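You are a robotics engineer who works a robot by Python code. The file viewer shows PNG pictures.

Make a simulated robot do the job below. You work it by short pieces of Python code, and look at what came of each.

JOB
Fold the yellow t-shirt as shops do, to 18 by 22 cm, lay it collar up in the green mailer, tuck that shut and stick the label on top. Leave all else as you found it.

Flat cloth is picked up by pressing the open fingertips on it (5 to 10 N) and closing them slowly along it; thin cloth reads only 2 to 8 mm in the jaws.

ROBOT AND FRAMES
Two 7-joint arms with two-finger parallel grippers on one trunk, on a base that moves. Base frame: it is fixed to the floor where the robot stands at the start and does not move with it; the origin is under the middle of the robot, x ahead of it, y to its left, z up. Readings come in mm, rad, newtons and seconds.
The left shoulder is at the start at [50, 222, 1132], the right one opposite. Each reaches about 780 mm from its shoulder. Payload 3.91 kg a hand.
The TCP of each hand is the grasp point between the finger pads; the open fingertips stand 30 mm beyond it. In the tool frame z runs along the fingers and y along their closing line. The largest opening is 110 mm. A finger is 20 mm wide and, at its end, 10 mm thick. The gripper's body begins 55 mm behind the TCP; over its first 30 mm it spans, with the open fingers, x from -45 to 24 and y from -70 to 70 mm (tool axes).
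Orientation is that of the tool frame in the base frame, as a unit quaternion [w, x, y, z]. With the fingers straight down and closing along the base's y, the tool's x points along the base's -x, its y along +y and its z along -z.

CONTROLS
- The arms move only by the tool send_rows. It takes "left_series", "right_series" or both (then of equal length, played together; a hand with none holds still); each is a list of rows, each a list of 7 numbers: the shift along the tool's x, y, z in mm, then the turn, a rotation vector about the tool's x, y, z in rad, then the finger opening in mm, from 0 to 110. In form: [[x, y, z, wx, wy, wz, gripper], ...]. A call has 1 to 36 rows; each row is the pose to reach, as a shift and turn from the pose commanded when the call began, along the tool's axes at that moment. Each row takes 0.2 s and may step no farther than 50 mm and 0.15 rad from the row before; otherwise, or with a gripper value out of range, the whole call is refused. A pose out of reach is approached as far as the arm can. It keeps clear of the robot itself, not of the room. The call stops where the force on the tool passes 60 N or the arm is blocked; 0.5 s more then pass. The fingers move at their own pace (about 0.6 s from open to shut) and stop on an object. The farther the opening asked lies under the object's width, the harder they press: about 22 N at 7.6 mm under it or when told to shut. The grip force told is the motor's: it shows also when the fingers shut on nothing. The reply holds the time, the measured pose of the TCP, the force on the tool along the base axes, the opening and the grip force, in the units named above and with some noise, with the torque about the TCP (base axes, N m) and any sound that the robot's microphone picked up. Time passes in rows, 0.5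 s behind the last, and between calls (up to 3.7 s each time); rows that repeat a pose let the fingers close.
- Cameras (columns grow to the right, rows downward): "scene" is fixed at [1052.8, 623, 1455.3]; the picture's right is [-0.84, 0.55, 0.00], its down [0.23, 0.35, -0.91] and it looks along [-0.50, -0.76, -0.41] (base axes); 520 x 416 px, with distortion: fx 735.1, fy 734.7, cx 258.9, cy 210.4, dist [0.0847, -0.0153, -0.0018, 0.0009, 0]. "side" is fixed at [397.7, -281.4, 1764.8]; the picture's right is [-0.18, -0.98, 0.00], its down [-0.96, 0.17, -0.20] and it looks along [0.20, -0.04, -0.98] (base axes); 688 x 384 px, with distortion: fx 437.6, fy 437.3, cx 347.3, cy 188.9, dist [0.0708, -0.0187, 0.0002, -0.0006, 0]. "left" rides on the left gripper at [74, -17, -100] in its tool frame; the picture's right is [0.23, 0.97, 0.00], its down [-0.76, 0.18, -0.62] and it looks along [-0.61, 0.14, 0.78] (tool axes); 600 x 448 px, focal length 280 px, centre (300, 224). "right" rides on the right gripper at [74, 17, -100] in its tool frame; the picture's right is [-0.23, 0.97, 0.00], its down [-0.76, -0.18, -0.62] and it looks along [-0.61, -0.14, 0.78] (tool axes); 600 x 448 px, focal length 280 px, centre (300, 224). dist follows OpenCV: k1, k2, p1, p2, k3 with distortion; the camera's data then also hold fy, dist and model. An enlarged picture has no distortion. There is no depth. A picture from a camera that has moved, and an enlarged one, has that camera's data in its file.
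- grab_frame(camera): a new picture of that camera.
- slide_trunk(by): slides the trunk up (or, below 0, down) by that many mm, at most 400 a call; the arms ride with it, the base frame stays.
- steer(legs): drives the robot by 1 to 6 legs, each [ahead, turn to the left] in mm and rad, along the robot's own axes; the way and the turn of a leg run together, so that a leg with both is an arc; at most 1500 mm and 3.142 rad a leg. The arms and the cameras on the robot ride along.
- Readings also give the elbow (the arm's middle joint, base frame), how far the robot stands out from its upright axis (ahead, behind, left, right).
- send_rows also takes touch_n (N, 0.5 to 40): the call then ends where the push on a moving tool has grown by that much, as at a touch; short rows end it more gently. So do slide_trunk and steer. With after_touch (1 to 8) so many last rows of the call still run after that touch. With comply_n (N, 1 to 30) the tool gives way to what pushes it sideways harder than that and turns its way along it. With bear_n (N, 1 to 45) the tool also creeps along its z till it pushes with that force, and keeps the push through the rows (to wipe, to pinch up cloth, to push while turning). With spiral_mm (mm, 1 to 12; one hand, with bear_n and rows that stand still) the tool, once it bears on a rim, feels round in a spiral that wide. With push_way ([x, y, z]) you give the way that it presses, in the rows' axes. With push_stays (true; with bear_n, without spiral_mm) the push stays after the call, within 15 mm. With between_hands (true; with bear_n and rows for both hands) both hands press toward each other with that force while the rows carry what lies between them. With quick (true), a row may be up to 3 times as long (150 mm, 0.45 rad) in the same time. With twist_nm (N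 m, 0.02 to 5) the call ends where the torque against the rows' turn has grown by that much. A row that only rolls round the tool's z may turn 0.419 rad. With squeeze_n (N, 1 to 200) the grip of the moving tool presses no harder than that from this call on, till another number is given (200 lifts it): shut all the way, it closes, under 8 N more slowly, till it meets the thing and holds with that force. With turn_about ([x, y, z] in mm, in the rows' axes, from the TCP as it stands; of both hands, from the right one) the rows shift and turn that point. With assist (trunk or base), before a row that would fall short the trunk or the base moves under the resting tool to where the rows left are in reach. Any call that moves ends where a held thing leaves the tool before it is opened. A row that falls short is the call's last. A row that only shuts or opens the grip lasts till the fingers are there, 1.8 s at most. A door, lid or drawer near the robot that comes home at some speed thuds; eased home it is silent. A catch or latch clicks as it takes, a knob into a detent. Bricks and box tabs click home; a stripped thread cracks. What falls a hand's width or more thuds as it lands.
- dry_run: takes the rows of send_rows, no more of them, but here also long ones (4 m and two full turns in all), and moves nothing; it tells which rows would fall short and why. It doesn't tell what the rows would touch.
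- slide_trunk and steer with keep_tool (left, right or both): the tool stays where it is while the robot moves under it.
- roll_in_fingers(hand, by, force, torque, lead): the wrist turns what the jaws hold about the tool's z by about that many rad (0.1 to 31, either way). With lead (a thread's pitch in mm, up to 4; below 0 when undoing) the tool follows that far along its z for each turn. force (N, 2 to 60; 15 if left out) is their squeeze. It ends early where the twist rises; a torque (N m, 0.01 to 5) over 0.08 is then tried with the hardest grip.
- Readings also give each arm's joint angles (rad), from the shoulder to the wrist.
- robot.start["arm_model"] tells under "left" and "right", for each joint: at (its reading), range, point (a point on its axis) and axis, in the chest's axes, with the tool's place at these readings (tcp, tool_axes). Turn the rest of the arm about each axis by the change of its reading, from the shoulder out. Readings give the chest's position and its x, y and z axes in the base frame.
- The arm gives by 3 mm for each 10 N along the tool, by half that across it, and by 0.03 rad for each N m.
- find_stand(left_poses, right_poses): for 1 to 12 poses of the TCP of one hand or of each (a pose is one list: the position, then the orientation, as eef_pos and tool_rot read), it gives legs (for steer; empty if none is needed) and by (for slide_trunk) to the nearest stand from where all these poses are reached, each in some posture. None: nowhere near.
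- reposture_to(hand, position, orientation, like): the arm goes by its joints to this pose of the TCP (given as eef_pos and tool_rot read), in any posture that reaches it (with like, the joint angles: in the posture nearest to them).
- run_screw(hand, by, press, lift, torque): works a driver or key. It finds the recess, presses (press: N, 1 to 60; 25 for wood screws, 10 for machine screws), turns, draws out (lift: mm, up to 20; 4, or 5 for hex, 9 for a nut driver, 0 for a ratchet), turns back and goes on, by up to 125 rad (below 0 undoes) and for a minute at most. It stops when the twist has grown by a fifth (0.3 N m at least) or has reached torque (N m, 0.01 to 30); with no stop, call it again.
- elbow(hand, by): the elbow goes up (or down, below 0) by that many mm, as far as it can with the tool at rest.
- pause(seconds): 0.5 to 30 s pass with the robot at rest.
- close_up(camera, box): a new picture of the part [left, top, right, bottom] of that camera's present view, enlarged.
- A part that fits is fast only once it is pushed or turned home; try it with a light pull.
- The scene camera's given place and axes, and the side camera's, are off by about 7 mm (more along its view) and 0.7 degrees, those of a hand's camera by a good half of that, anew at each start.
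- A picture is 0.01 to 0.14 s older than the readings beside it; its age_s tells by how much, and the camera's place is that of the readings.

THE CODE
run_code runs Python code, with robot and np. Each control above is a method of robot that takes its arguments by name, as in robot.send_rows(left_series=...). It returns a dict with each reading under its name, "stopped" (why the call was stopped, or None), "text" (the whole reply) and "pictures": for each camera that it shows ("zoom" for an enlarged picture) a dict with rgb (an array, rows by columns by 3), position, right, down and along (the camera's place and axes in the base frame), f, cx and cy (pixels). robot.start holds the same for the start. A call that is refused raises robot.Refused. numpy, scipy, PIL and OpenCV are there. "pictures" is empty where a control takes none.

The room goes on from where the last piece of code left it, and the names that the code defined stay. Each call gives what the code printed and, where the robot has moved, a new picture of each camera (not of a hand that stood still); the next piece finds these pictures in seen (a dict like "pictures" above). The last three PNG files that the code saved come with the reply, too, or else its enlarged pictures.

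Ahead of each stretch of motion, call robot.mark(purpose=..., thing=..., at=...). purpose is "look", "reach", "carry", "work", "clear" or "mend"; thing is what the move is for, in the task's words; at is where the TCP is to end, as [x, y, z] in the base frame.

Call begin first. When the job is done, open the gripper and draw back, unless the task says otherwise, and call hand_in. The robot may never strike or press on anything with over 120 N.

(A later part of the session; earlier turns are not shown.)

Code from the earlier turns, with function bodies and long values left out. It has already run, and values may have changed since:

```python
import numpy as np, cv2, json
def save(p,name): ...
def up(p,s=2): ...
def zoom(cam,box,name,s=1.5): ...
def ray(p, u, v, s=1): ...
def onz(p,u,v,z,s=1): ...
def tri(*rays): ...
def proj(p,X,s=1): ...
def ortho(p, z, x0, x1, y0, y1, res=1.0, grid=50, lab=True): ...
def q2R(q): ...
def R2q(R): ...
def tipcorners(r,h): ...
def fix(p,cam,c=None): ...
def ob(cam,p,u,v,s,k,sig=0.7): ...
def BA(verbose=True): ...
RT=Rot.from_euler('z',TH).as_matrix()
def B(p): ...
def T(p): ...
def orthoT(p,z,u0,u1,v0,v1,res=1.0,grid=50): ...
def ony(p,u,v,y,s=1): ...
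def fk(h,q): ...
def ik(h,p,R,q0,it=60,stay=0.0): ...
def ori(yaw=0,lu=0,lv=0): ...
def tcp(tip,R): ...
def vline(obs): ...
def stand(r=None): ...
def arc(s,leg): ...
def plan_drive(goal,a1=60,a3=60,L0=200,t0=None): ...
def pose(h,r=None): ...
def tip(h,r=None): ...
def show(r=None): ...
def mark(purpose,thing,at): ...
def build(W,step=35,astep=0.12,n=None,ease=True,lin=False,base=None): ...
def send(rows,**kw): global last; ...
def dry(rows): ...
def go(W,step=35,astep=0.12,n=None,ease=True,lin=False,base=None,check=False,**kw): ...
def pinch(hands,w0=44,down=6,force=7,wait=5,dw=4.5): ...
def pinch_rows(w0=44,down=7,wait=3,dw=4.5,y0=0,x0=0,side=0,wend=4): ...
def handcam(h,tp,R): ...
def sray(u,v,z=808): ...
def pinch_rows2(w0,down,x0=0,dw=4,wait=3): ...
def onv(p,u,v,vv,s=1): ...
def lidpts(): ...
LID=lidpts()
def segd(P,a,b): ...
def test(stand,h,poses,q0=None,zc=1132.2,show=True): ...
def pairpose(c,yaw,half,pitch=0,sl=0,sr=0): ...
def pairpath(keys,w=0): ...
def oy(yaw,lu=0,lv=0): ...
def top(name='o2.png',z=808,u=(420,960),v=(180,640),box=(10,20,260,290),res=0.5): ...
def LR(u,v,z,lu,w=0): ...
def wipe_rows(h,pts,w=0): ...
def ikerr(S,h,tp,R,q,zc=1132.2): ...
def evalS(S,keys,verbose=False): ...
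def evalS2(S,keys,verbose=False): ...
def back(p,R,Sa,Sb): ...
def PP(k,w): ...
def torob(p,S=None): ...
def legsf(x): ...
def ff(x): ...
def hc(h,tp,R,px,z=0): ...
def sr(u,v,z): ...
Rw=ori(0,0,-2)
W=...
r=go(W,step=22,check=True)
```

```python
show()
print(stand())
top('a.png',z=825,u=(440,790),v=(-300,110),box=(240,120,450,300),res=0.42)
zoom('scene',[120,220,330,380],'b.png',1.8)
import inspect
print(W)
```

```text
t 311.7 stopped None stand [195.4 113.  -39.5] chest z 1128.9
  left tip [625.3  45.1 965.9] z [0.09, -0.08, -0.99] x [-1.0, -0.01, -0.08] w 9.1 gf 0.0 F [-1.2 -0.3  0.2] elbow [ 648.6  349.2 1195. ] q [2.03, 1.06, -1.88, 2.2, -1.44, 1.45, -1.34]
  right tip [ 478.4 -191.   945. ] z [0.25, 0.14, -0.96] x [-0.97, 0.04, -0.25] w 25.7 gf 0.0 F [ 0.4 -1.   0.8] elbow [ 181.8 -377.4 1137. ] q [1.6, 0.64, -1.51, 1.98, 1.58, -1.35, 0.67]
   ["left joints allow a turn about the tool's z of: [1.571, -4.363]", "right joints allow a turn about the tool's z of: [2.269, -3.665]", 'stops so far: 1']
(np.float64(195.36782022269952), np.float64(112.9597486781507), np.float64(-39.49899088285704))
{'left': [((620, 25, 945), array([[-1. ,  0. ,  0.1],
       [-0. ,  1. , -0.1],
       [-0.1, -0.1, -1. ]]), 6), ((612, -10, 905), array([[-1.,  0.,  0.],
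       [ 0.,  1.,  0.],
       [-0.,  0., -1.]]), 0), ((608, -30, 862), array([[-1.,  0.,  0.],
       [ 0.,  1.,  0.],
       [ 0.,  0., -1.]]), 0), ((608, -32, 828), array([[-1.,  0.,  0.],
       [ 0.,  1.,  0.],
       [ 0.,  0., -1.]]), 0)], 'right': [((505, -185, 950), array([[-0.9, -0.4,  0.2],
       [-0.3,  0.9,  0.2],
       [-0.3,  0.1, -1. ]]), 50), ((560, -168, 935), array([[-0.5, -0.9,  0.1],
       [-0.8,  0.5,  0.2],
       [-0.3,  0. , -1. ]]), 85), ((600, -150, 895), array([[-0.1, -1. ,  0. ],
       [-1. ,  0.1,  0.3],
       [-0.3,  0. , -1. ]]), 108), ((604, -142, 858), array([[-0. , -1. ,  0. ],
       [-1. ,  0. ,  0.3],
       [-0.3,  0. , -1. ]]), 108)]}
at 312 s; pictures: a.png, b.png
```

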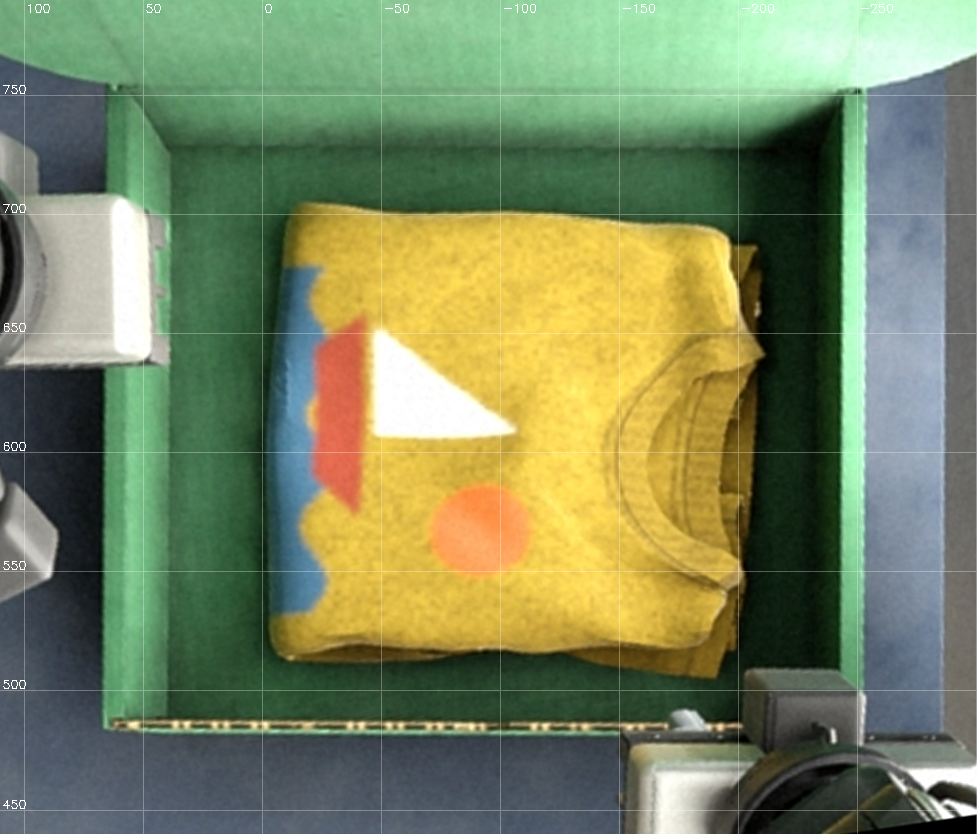

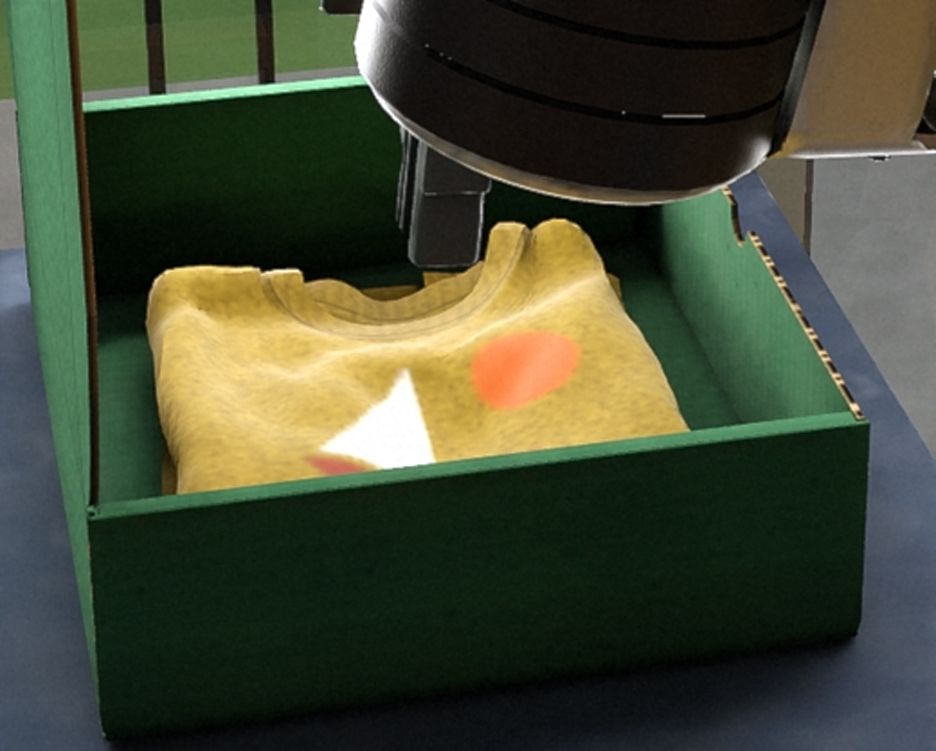

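```python
mark('reach','yellow t-shirt (to smooth it flat in the mailer)',(608,-32,858))
r=go(W,step=22)
show()
top('a.png',z=825,u=(440,790),v=(-300,110),box=(240,120,450,300),res=0.42)
zoom('scene',[120,220,330,380],'b.png',1.8)
```

```text
rows 17
t 315.6 stopped None stand [195.3 113.1 -39.5] chest z 1132.2
  left tip [608.3 -32.3 827. ] z [0.0, 0.03, -1.0] x [-1.0, 0.0, -0.0] w 0.0 gf 17.0 F [-0.9  0.1  0.5] elbow [ 671.4  221.7 1152. ] q [1.69, 0.66, -2.0, 1.86, -1.58, 1.23, -1.26]
  right tip [ 603.9 -141.5  858.7] z [0.0, 0.29, -0.96] x [0.0, -0.96, -0.29] w 106.6 gf 0.0 F [ 0.3 -0.8 -1.2] elbow [ 323.1 -274.8 1083. ] q [1.4, 0.04, -1.51, 1.05, 1.68, -1.44, -1.28]
   ["left joints allow a turn about the tool's z of: [1.745, -4.189]", "right joints allow a turn about the tool's z of: [4.363, -1.571]", 'stops so far: 1']
t 315.6 stopped None stand [195.3 113.1 -39.5] chest z 1132.2
  left tip [608.3 -32.3 827. ] z [0.0, 0.03, -1.0] x [-1.0, 0.0, -0.0] w 0.0 gf 17.0 F [-0.9  0.1  0.5] elbow [ 671.4  221.7 1152. ] q [1.69, 0.66, -2.0, 1.86, -1.58, 1.23, -1.26]
  right tip [ 603.9 -141.5  858.7] z [0.0, 0.29, -0.96] x [0.0, -0.96, -0.29] w 106.6 gf 0.0 F [ 0.3 -0.8 -1.2] elbow [ 323.1 -274.8 1083. ] q [1.4, 0.04, -1.51, 1.05, 1.68, -1.44, -1.28]
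   ["left joints allow a turn about the tool's z of: [1.745, -4.189]", "right joints allow a turn about the tool's z of: [4.363, -1.571]", 'stops so far: 1']
at 316 s; pictures: scene, right, left, side, a.png, b.png
```

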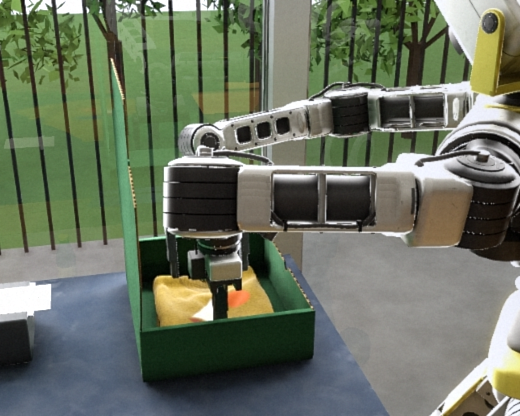

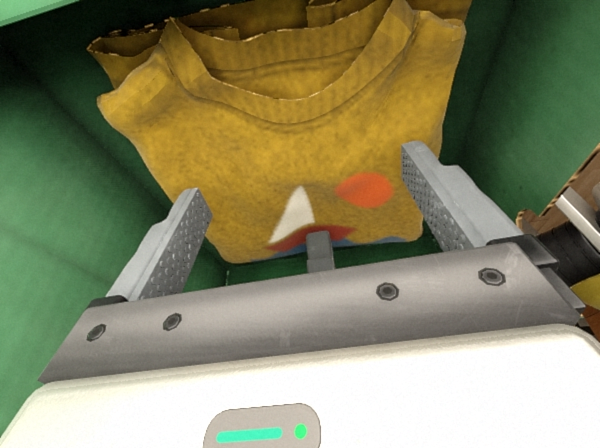

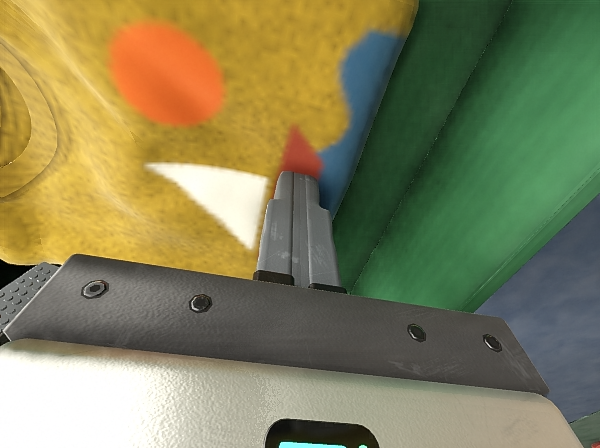

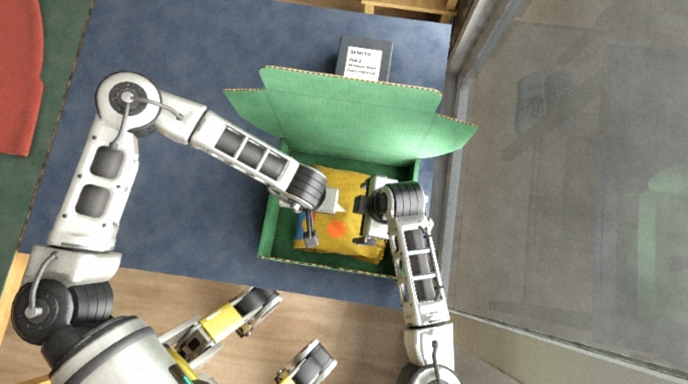

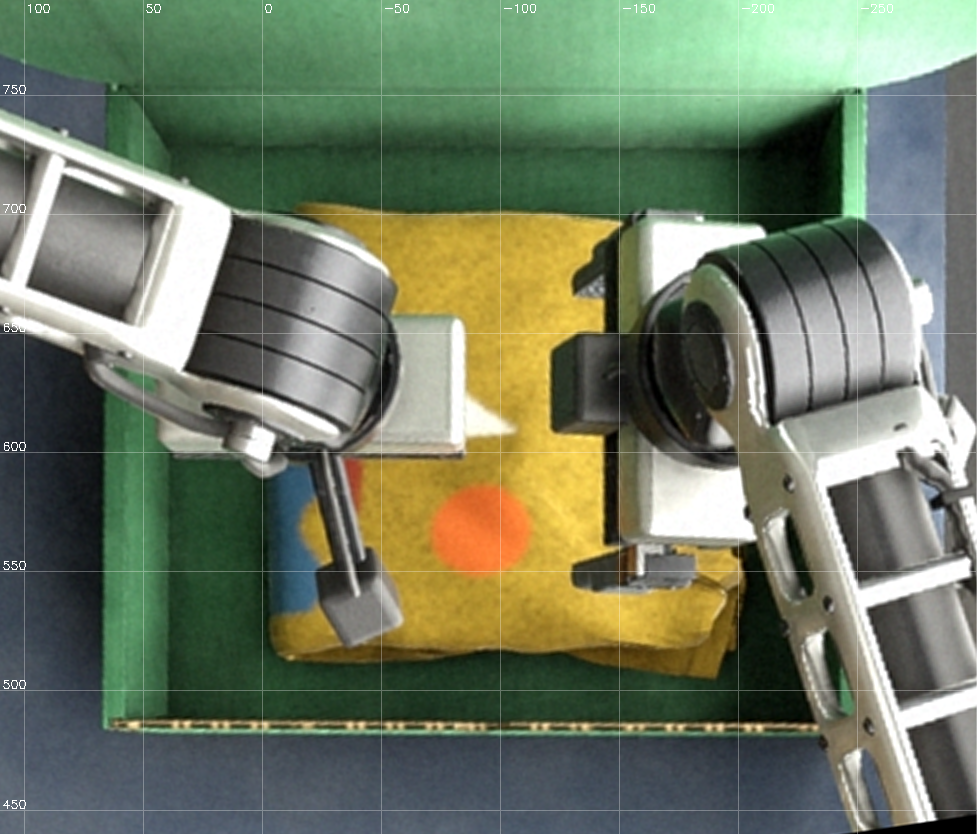

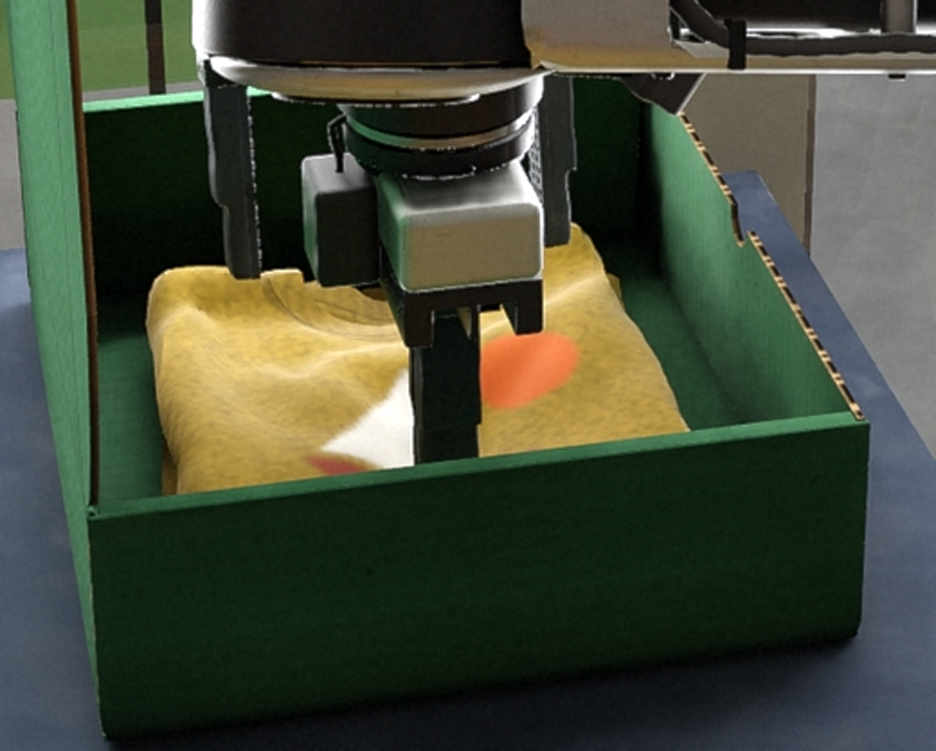

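```python
mark('work','yellow t-shirt (pin the fold end)',(608,-18,842))
offs=[(0,0,-5),(0,0,-9),(0,0,-11),(0,0,-11),(0,0,-11),(0,2,-11),(0,6,-11),(0,10,-11),(0,14,-11),(0,14,-11)]
rows,pw=wipe_rows('left',offs,w=0)
r=send({'left_series':rows},bear_n=6,push_way=pw,push_stays=True)
print(r['text'][:600])
top('a.png',z=825,u=(440,790),v=(-300,110),box=(240,120,450,300),res=0.42)
zoom('scene',[120,220,330,380],'b.png',1.8)
```

```text
t 317.8 stopped None stand [195.3 113.1 -39.5] chest z 1132.2
  left tip [607.9 -19.1 809.2] z [-0.0, 0.03, -1.0] x [-1.0, -0.0, 0.0] w 0.0 gf 16.6 F [-0.8 -1.1  3.6] elbow [ 672.3  231.5 1144. ] q [1.66, 0.69, -2.03, 1.89, -1.63, 1.19, -1.25]
  right tip [ 603.8 -141.5  858.9] z [0.01, 0.29, -0.96] x [0.0, -0.96, -0.29] w 106.6 gf 0.1 F [ 0.3 -0.8 -1.3] elbow [ 323.1 -274.8 1083. ] q [1.4, 0.04, -1.51, 1.05, 1.68, -1.44, -1.28]
   ["left joints allow a turn about the tool's z of: [1.745, -4.189]", 'stops so far: 1']
clock: 317.8
left_eef_pos: [568.3, -216.8, 839.2]
left_tool_rot: [0.002, 0.165, 0.986, 0.014]
left_wrist_force: [-1.1, -0.8, 3.6]
left_still pressing with: 6
left_moment: [-0.4, -0.04, -0.05]
left_grip_width: 0.0
left_grip_force: 16.6
left_joint angles: [1.655, 0.689, -2.03, 1.892, -1.63, 1.192, -1.251]
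left_elbow: [711.0, -0.0, 1144.0]
right_eef_pos: [521.9, -338.5, 887.6]
right_tool_rot: [0.12, -0.575, 0.805, 0.082]
right_wrist_force: [0.0, -0.8, -1.3]
right_moment: [0.0, 0.02, 0.06]
right_grip_width: 106.6
right_grip_force: 0.1
right_joint angles: [1.401, 0.044, -1.508, 1.051, 1.676, -1.443
at 318 s; pictures: scene, left, side, a.png, b.png
```

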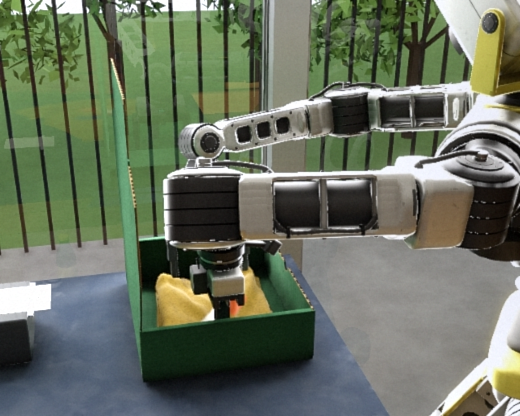

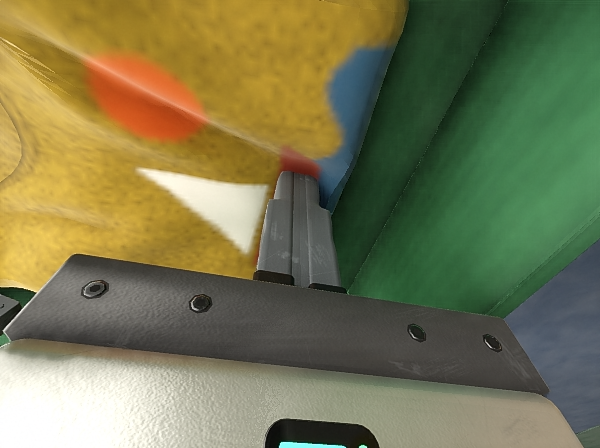

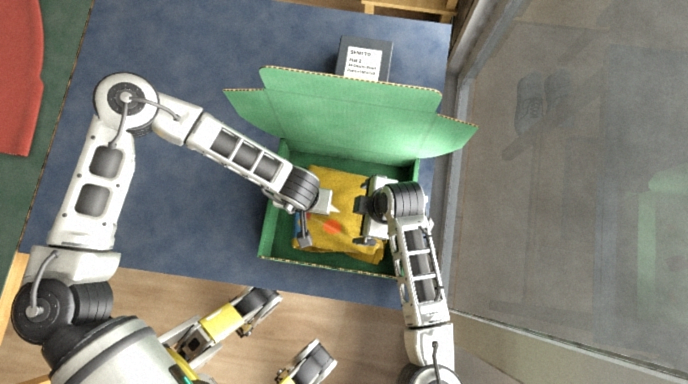

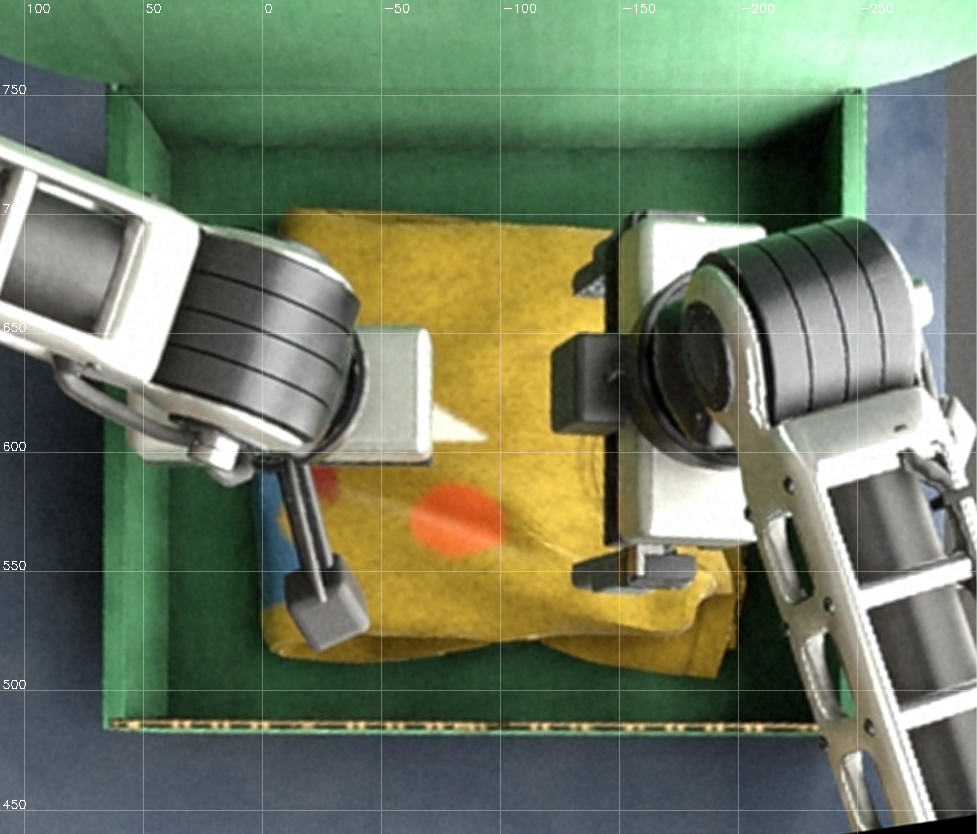

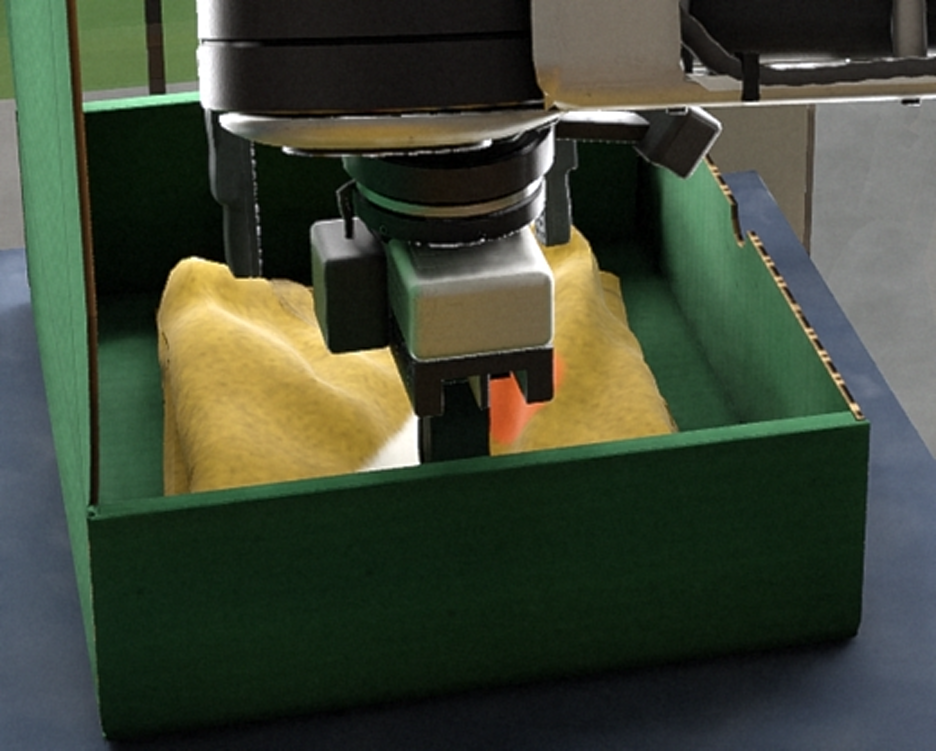

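```python
zoom('right',[0,0,600,448],'a.png',1.7)
zoom('left',[0,0,600,448],'b.png',1.5)
```

```text
at 318 s; pictures: a.png, b.png
```

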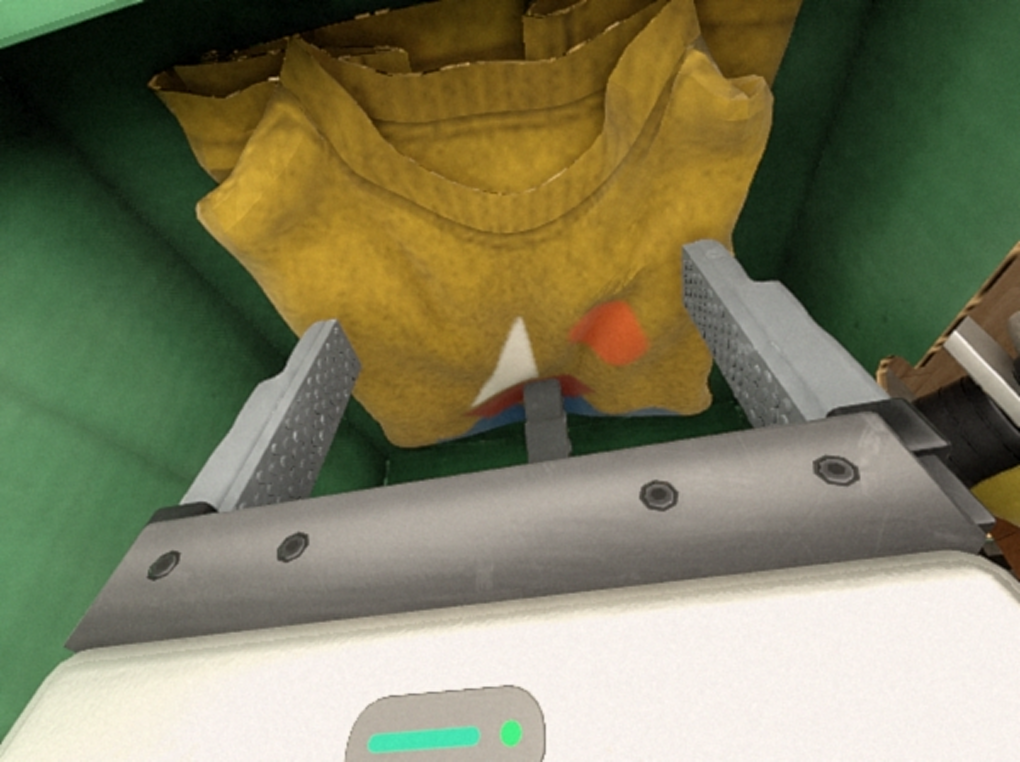

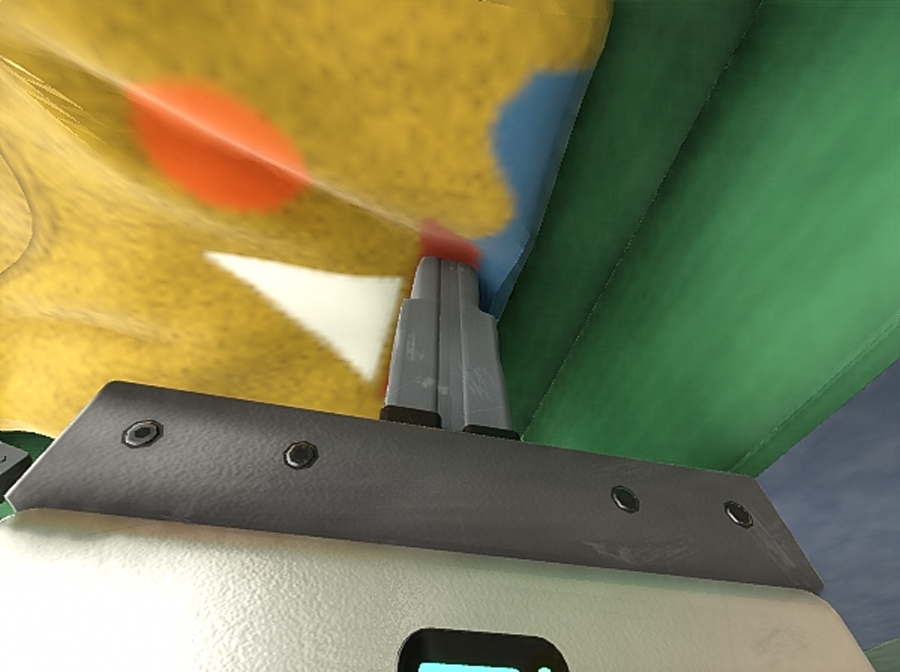

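```python
mark('work','yellow t-shirt (smooth the shoulders flat)',(603,-195,848))
W={'right':[((603,-128,838),ori(90,0,-17),108),((603,-124,822),ori(90,0,-17),108),((603,-130,817),ori(90,0,-16),108),((603,-160,817),ori(90,0,-10),108),((603,-192,817),ori(90,0,-4),108)]}
r=go(W,step=7,check=True); print('every row is in reach' in r['text'])
r=go(W,step=7)
top('a.png',z=825,u=(440,790),v=(-300,110),box=(240,120,450,300),res=0.42)
zoom('scene',[120,220,330,380],'b.png',1.8)
```

```text
rows 18
DRY every row is in reach
True
rows 18
t 321.8 stopped None stand [195.4 113.  -39.5] chest z 1128.0
  left tip [608.3 -19.3 808.6] z [-0.0, 0.02, -1.0] x [-1.0, 0.0, 0.0] w 0.0 gf 16.6 F [-2.2 -2.9  5.5] elbow [ 672.9  232.8 1141. ] q [1.66, 0.7, -2.03, 1.9, -1.62, 1.2, -1.25]
  right tip [ 602.9 -192.2  816.8] z [-0.0, 0.07, -1.0] x [-0.0, -1.0, -0.07] w 106.6 gf 0.0 F [ 0.8  1.3 -2.3] elbow [ 325.6 -272.9 1080. ] q [1.42, 0.03, -1.64, 1.01, 1.55, -1.4, -1.28]
   ["right joints allow a turn about the tool's z of: [4.189, -1.571]", 'stops so far: 1']
at 322 s; pictures: scene, right, side, a.png, b.png
```

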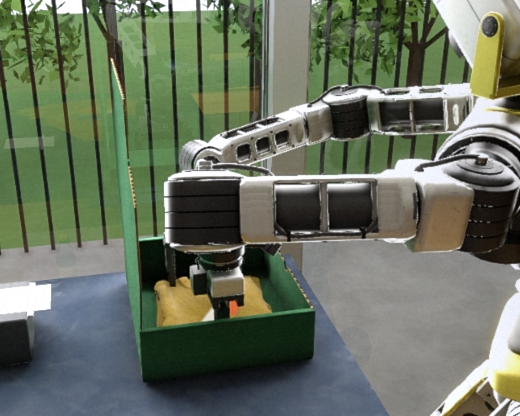

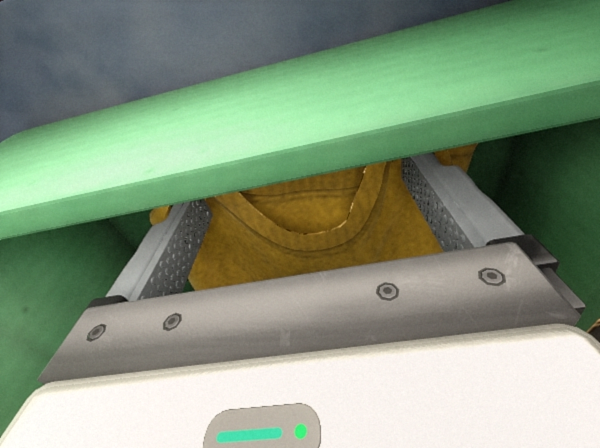

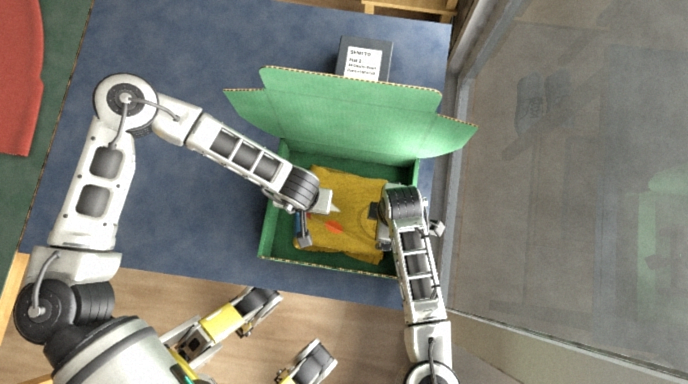

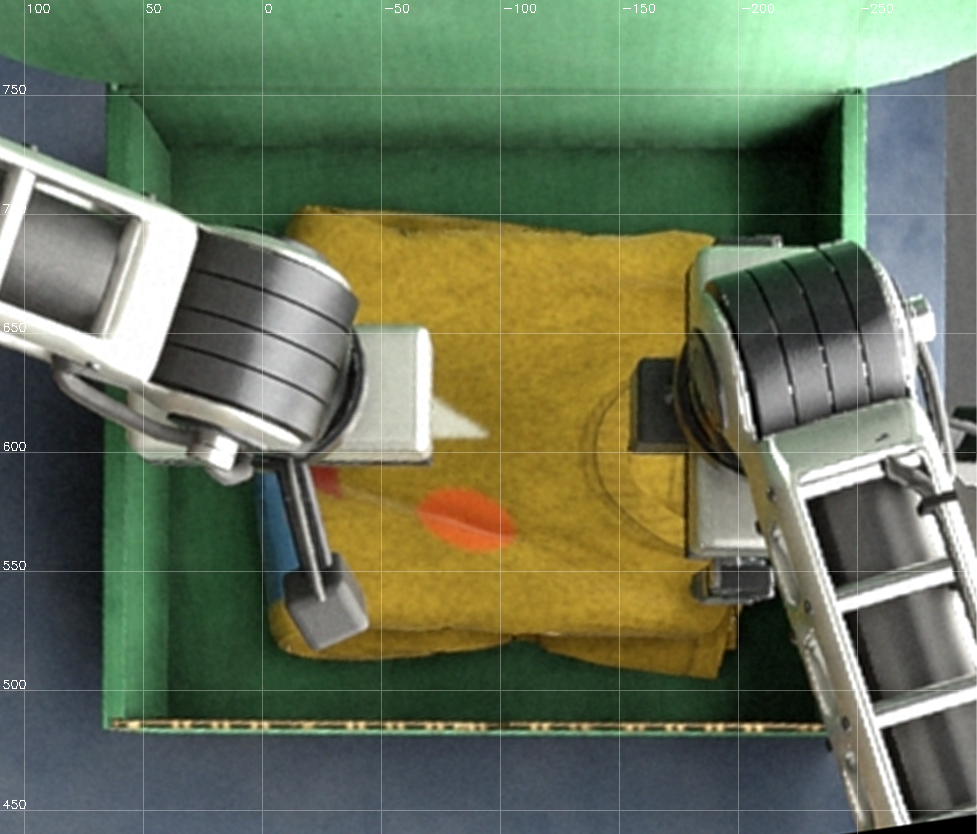

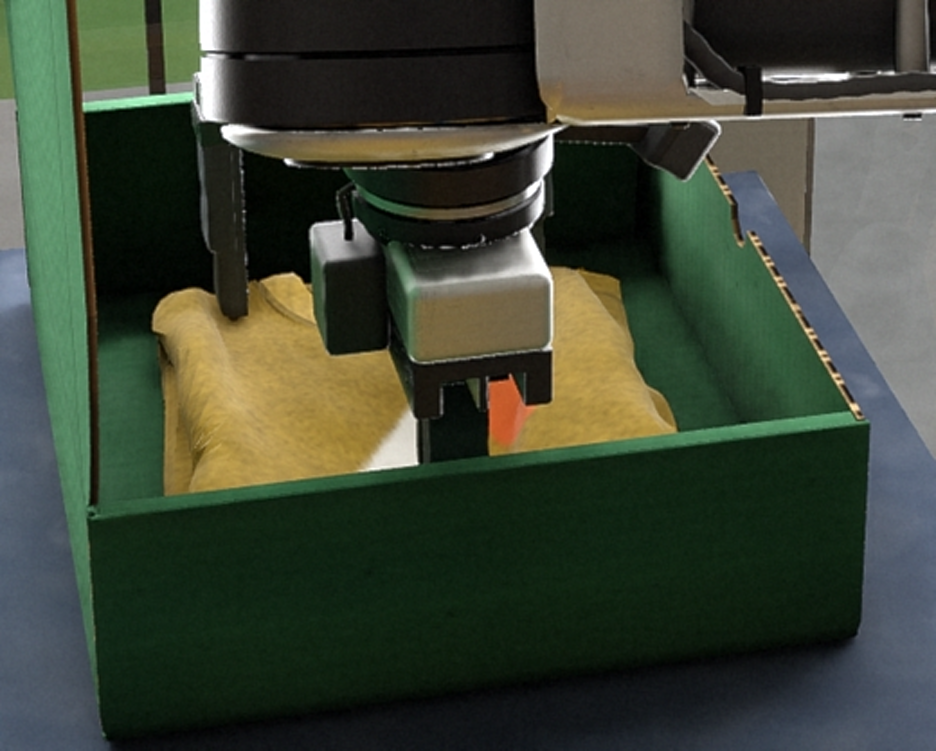

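```python
zoom('left',[0,0,600,448],'b.png',1.5)
zoom('scene',[140,250,290,330],'a.png',2.2)
```

```text
at 322 s; pictures: b.png, a.png
```

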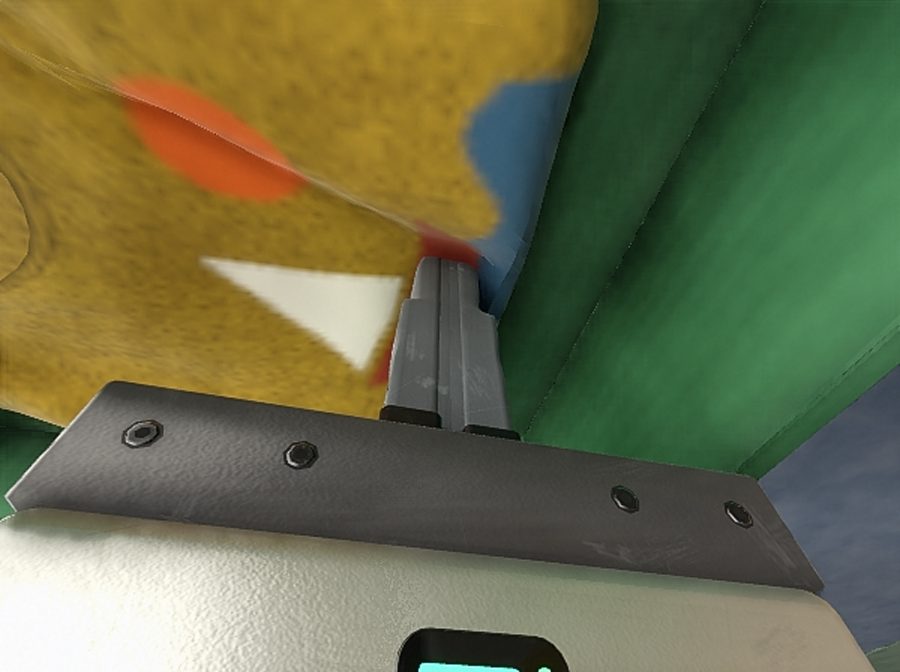

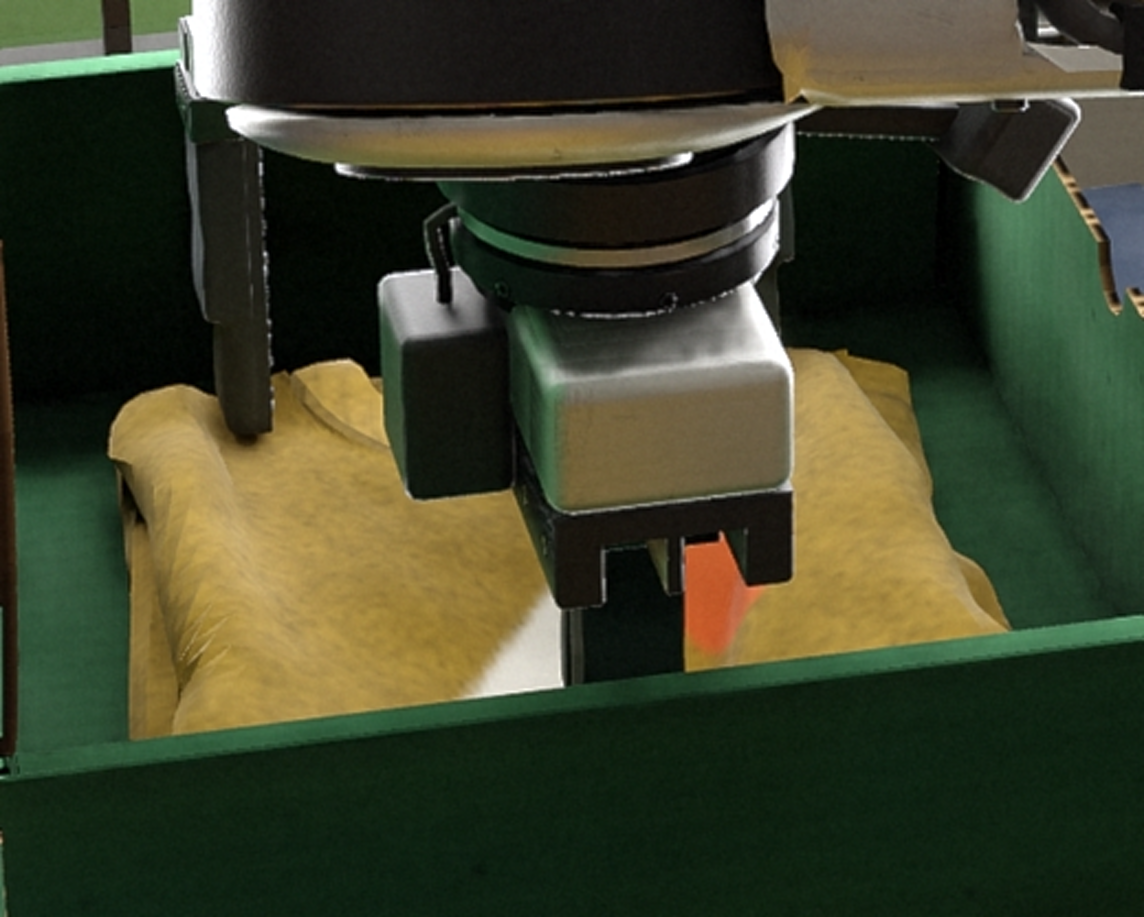

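```python
print(LID)
def projT(p,P):
    X=(np.asarray(P,float).reshape(-1,3))@RT.T-p['position']
    d=X@p['along']; return np.stack([p['cx']+p['f']*(X@p['right'])/d,p['cy']+p.get('fy',p['f'])*(X@p['down'])/d],1)
zs=fix(robot.close_up(camera='side',box=[210,40,490,200])['pictures']['zoom'],'side')
def orthoU(p,uu,v0,v1,z0,z1,res=0.5):
    vs=np.arange(v1,v0,-res);zz=np.arange(z1,z0,-res)
    V,Z=np.meshgrid(vs,zz);P=np.stack([np.full(V.size,uu),V.ravel(),Z.ravel()],1)
    m=projT(p,P).astype(np.float32)
    im=cv2.remap(p['rgb'],m[:,0].reshape(V.shape),m[:,1].reshape(V.shape),cv2.INTER_CUBIC)
    im=np.ascontiguousarray(im)
    for v in range(int(np.ceil(v0/50)*50),int(v1),50):
        x=int((v1-v)/res);cv2.line(im,(x,0),(x,im.shape[0]),(255,255,255),1);cv2.putText(im,str(v),(x+2,12),0,0.45,(255,0,0),1)
    for z in range(int(np.ceil(z0/50)*50),int(z1),50):
        y=int((z1-z)/res);cv2.line(im,(0,y),(im.shape[1],y),(255,255,255),1);cv2.putText(im,str(z),(2,y-2),0,0.45,(255,0,0),1)
    return im
save(orthoU(zs,737,-330,140,860,1240,0.45),'a.png')
save(up(zs,1.6),'b.png')
zoom('scene',[80,40,200,300],'c.png',1.6)
```

```text
[[ 737.  -232.   886. ]
 [ 737.  -232.   906. ]
 [ 737.  -232.   926. ]
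 [ 737.  -232.   946. ]
 [ 737.  -232.   966. ]
 [ 737.  -232.   986. ]
 [ 737.  -232.  1006. ]
 [ 737.  -232.  1026. ]
 [ 737.  -232.  1046. ]
 [ 737.  -232.  1066. ]
 [ 737.  -232.  1086. ]
 [ 737.  -232.  1106. ]
 [ 737.  -232.  1126. ]
 [ 737.  -232.  1146. ]
 [ 737.  -232.  1166. ]
 [ 737.  -232.  1186. ]
 [ 737.  -232.  1206. ]
 [ 737.  -212.   886. ]
 [ 737.  -212.   906. ]
 [ 737.  -212.   926. ]
 [ 737.  -212.   946. ]
 [ 737.  -212.   966. ]
 [ 737.  -212.   986. ]
 [ 737.  -212.  1006. ]
 [ 737.  -212.  1026. ]
 [ 737.  -212.  1046. ]
 [ 737.  -212.  1066. ]
 [ 737.  -212.  1086. ]
 [ 737.  -212.  1106. ]
 [ 737.  -212.  1126. ]
 [ 737.  -212.  1146. ]
 [ 737.  -212.  1166. ]
 [ 737.  -212.  1186. ]
 [ 737.  -212.  1206. ]
 [ 737.  -192.   886. ]
 [ 737.  -192.   906. ]
 [ 737.  -192.   926. ]
 [ 737.  -192.   946. ]
 [ 737.  -192.   966. ]
 [ 737.  -192.   986. ]
 [ 737.  -192.  1006. ]
 [ 737.  -192.  1026. ]
 [ 737.  -192.  1046. ]
 [ 737.  -192.  1066. ]
 [ 737.  -192.  1086. ]
 [ 737.  -192.  1106. ]
 [ 737.  -192.  1126. ]
 [ 737.  -192.  1146. ]
 [ 737.  -192.  1166. ]
 [ 737.  -192.  1186. ]
 [ 737.  -192.  1206. ]
 [ 737.  -172.   886. ]
 [ 737.  -172.   906. ]
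 [ 737.  -172.   926. ]
 [ 737.  -172.   946. ]
 [ 737.  -172.   966. ]
 [ 737.  -172.   986. ]
 [ 737.  -172.  1006. ]
 [ 737.  -172.  1026. ]
 [ 737.  -172.  1046. ]
 [ 737.  -172.  1066. ]
 [ 737.  -172.  1086. ]
 [ 737.  -172.  1106. ]
 [ 737.  -172.  1126. ]
 [ 737.  -172.  1146. ]
 [ 737.  -172.  1166. ]
 [ 737.  -172.  1186. ]
 [ 737.  -172.  1206. ]
 [ 737.  -152.   886. ]
 [ 737.  -152.   906. ]
 [ 737.  -152.   926. ]
 [ 737.  -152.   946. ]
 [ 737.  -152.   966. ]
 [ 737.  -152.   986. ]
 [ 737.  -152.  1006. ]
 [ 737.  -152.  1026. ]
 [ 737.  -152.  1046. ]
 [ 737.  -152.  1066. ]
 [ 737.  -152.  1086. ]
 [ 737.  -152.  1106. ]
 [ 737.  -152.  1126. ]
 [ 737.  -152.  1146. ]
 [ 737.  -152.  1166. ]
 [ 737.  -152.  1186. ]
 [ 737.  -152.  1206. ]
 [ 737.  -132.   886. ]
 [ 737.  -132.   906. ]
 [ 737.  -132.   926. ]
 [ 737.  -132.   946. ]
 [ 737.  -132.   966. ]
 [ 737.  -132.   986. ]
 [ 737.  -132.  1006. ]
 [ 737.  -132.  1026. ]
 [ 737.  -132.  1046. ]
 [ 737.  -132.  1066. ]
 [ 737.  -132.  1086. ]
 [ 737.  -132.  1106. ]
 [ 737.  -132.  1126. ]
 [ 737.  -132.  1146. ]
 [ 737.  -132.  1166. ]
 [ 737.  -132.  1186. ]
 [ 737.  -132.  1206. ]
 [ 737.  -112.   886. ]
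 [ 737.  -112.   906. ]
 [ 737.  -112.   926. ]
 [ 737.  -112.   946. ]
 [ 737.  -112.   966. ]
 [ 737.  -112.   986. ]
 [ 737.  -112.  1006. ]
 [ 737.  -112.  1026. ]
 [ 737.  -112.  1046. ]
 [ 737.  -112.  1066. ]
 [ 737.  -112.  1086. ]
 [ 737.  -112.  1106. ]
 [ 737.  -112.  1126. ]
 [ 737.  -112.  1146. ]
 [ 737.  -112.  1166. ]
 [ 737.  -112.  1186. ]
 [ 737.  -112.  1206. ]
 [ 737.   -92.   886. ]
 [ 737.   -92.   906. ]
 [ 737.   -92.   926. ]
 [ 737.   -92.   946. ]
 [ 737.   -92.   966. ]
 [ 737.   -92.   986. ]
 [ 737.   -92.  1006. ]
 [ 737.   -92.  1026. ]
 [ 737.   -92.  1046. ]
 [ 737.   -92.  1066. ]
 [ 737.   -92.  1086. ]
 [ 737.   -92.  1106. ]
 [ 737.   -92.  1126. ]
 [ 737.   -92.  1146. ]
 [ 737.   -92.  1166. ]
 [ 737.   -92.  1186. ]
 [ 737.   -92.  1206. ]
 [ 737.   -72.   886. ]
 [ 737.   -72.   906. ]
 [ 737.   -72.   926. ]
 [ 737.   -72.   946. ]
 [ 737.   -72.   966. ]
 [ 737.   -72.   986. ]
 [ 737.   -72.  1006. ]
 [ 737.   -72.  1026. ]
 [ 737.   -72.  1046. ]
 [ 737.   -72.  1066. ]
 [ 737.   -72.  1086. ]
 [ 737.   -72.  1106. ]
 [ 737.   -72.  1126. ]
 [ 737.   -72.  1146. ]
 [ 737.   -72.  1166. ]
 [ 737.   -72.  1186. ]
 [ 737.   -72.  1206. ]
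 [ 737.   -52.   886. ]
 [ 737.   -52.   906. ]
 [ 737.   -52.   926. ]
 [ 737.   -52.   946. ]
 [ 737.   -52.   966. ]
 [ 737.   -52.   986. ]
 [ 737.   -52.  1006. ]
 [ 737.   -52.  1026. ]
 [ 737.   -52.  1046. ]
 [ 737.   -52.  1066. ]
 [ 737.   -52.  1086. ]
 [ 737.   -52.  1106. ]
 [ 737.   -52.  1126. ]
 [ 737.   -52.  1146. ]
 [ 737.   -52.  1166. ]
 [ 737.   -52.  1186. ]
 [ 737.   -52.  1206. ]
 [ 737.   -32.   886. ]
 [ 737.   -32.   906. ]
 [ 737.   -32.   926. ]
 [ 737.   -32.   946. ]
 [ 737.   -32.   966. ]
 [ 737.   -32.   986. ]
 [ 737.   -32.  1006. ]
 [ 737.   -32.  1026. ]
 [ 737.   -32.  1046. ]
 [ 737.   -32.  1066. ]
 [ 737.   -32.  1086. ]
 [ 737.   -32.  1106. ]
 [ 737.   -32.  1126. ]
 [ 737.   -32.  1146. ]
 [ 737.   -32.  1166. ]
 [ 737.   -32.  1186. ]
 [ 737.   -32.  1206. ]
 [ 737.   -12.   886. ]
 [ 737.   -12.   906. ]
 [ 737.   -12.   926. ]
 [ 737.   -12.   946. ]
 [ 737.   -12.   966. ]
 [ 737.   -12.   986. ]
 [ 737.   -12.  1006. ]
 [ 737.   -12.  1026. ]
 [ 737.   -12.  1046. ]
 [ 737.   -12.  1066. ]
 [ 737.   -12.  1086. ]
 [ 737.   -12.  1106. ]
 [ 737.   -12.  1126. ]
 [ 737.   -12.  1146. ]
 [ 737.   -12.  1166. ]
 [ 737.   -12.  1186. ]
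 [ 737.   -12.  1206. ]
 [ 737.     8.   886. ]
 [ 737.     8.   906. ]
 [ 737.     8.   926. ]
 [ 737.     8.   946. ]
 [ 737.     8.   966. ]
 [ 737.     8.   986. ]
 [ 737.     8.  1006. ]
 [ 737.     8.  1026. ]
 [ 737.     8.  1046. ]
 [ 737.     8.  1066. ]
 [ 737.     8.  1086. ]
 [ 737.     8.  1106. ]
 [ 737.     8.  1126. ]
 [ 737.     8.  1146. ]
 [ 737.     8.  1166. ]
 [ 737.     8.  1186. ]
 [ 737.     8.  1206. ]
 [ 737.    28.   886. ]
 [ 737.    28.   906. ]
 [ 737.    28.   926. ]
 [ 737.    28.   946. ]
 [ 737.    28.   966. ]
 [ 737.    28.   986. ]
 [ 737.    28.  1006. ]
 [ 737.    28.  1026. ]
 [ 737.    28.  1046. ]
 [ 737.    28.  1066. ]
 [ 737.    28.  1086. ]
 [ 737.    28.  1106. ]
 [ 737.    28.  1126. ]
 [ 737.    28.  1146. ]
 [ 737.    28.  1166. ]
 [ 737.    28.  1186. ]
 [ 737.    28.  1206. ]
 [ 737.    43.3  890. ]
 [ 737.  -236.3  890. ]
 [ 737.    45.5  890. ]
 [ 737.  -238.5  890. ]
 [ 737.    49.6  902. ]
 [ 737.  -242.6  902. ]
 [ 737.    58.3  902. ]
 [ 737.  -251.3  902. ]
 [ 737.    55.3  914. ]
 [ 737.  -248.3  914. ]
 [ 737.    69.6  914. ]
 [ 737.  -262.6  914. ]
 [ 737.    60.4  926. ]
 [ 737.  -253.4  926. ]
 [ 737.    79.7  926. ]
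 [ 737.  -272.7  926. ]
 [ 737.    64.7  938. ]
 [ 737.  -257.7  938. ]
 [ 737.    88.4  938. ]
 [ 737.  -281.4  938. ]
 [ 737.    68.4  950. ]
 [ 737.  -261.4  950. ]
 [ 737.    95.9  950. ]
 [ 737.  -288.9  950. ]
 [ 737.    71.5  962. ]
 [ 737.  -264.5  962. ]
 [ 737.   101.9  962. ]
 [ 737.  -294.9  962. ]
 [ 737.    73.8  974. ]
 [ 737.  -266.8  974. ]
 [ 737.   106.7  974. ]
 [ 737.  -299.7  974. ]
 [ 737.    75.6  986. ]
 [ 737.  -268.6  986. ]
 [ 737.   110.1  986. ]
 [ 737.  -303.1  986. ]
 [ 737.    76.6  998. ]
 [ 737.  -269.6  998. ]
 [ 737.   112.2  998. ]
 [ 737.  -305.2  998. ]
 [ 737.    77.  1010. ]
 [ 737.  -270.  1010. ]
 [ 737.   113.  1010. ]
 [ 737.  -306.  1010. ]
 [ 737.    77.  1022. ]
 [ 737.  -270.  1022. ]
 [ 737.   113.  1022. ]
 [ 737.  -306.  1022. ]
 [ 737.    77.  1034. ]
 [ 737.  -270.  1034. ]
 [ 737.   113.  1034. ]
 [ 737.  -306.  1034. ]
 [ 737.    77.  1046. ]
 [ 737.  -270.  1046. ]
 [ 737.   113.  1046. ]
 [ 737.  -306.  1046. ]
 [ 737.    77.  1058. ]
 [ 737.  -270.  1058. ]
 [ 737.   113.  1058. ]
 [ 737.  -306.  1058. ]
 [ 737.    77.  1070. ]
 [ 737.  -270.  1070. ]
 [ 737.   113.  1070. ]
 [ 737.  -306.  1070. ]
 [ 737.    77.  1082. ]
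 [ 737.  -270.  1082. ]
 [ 737.   113.  1082. ]
 [ 737.  -306.  1082. ]
 [ 737.    77.  1094. ]
 [ 737.  -270.  1094. ]
 [ 737.   113.  1094. ]
 [ 737.  -306.  1094. ]
 [ 737.    77.  1106. ]
 [ 737.  -270.  1106. ]
 [ 737.   113.  1106. ]
 [ 737.  -306.  1106. ]]
at 322 s; pictures: a.png, b.png, c.png
```

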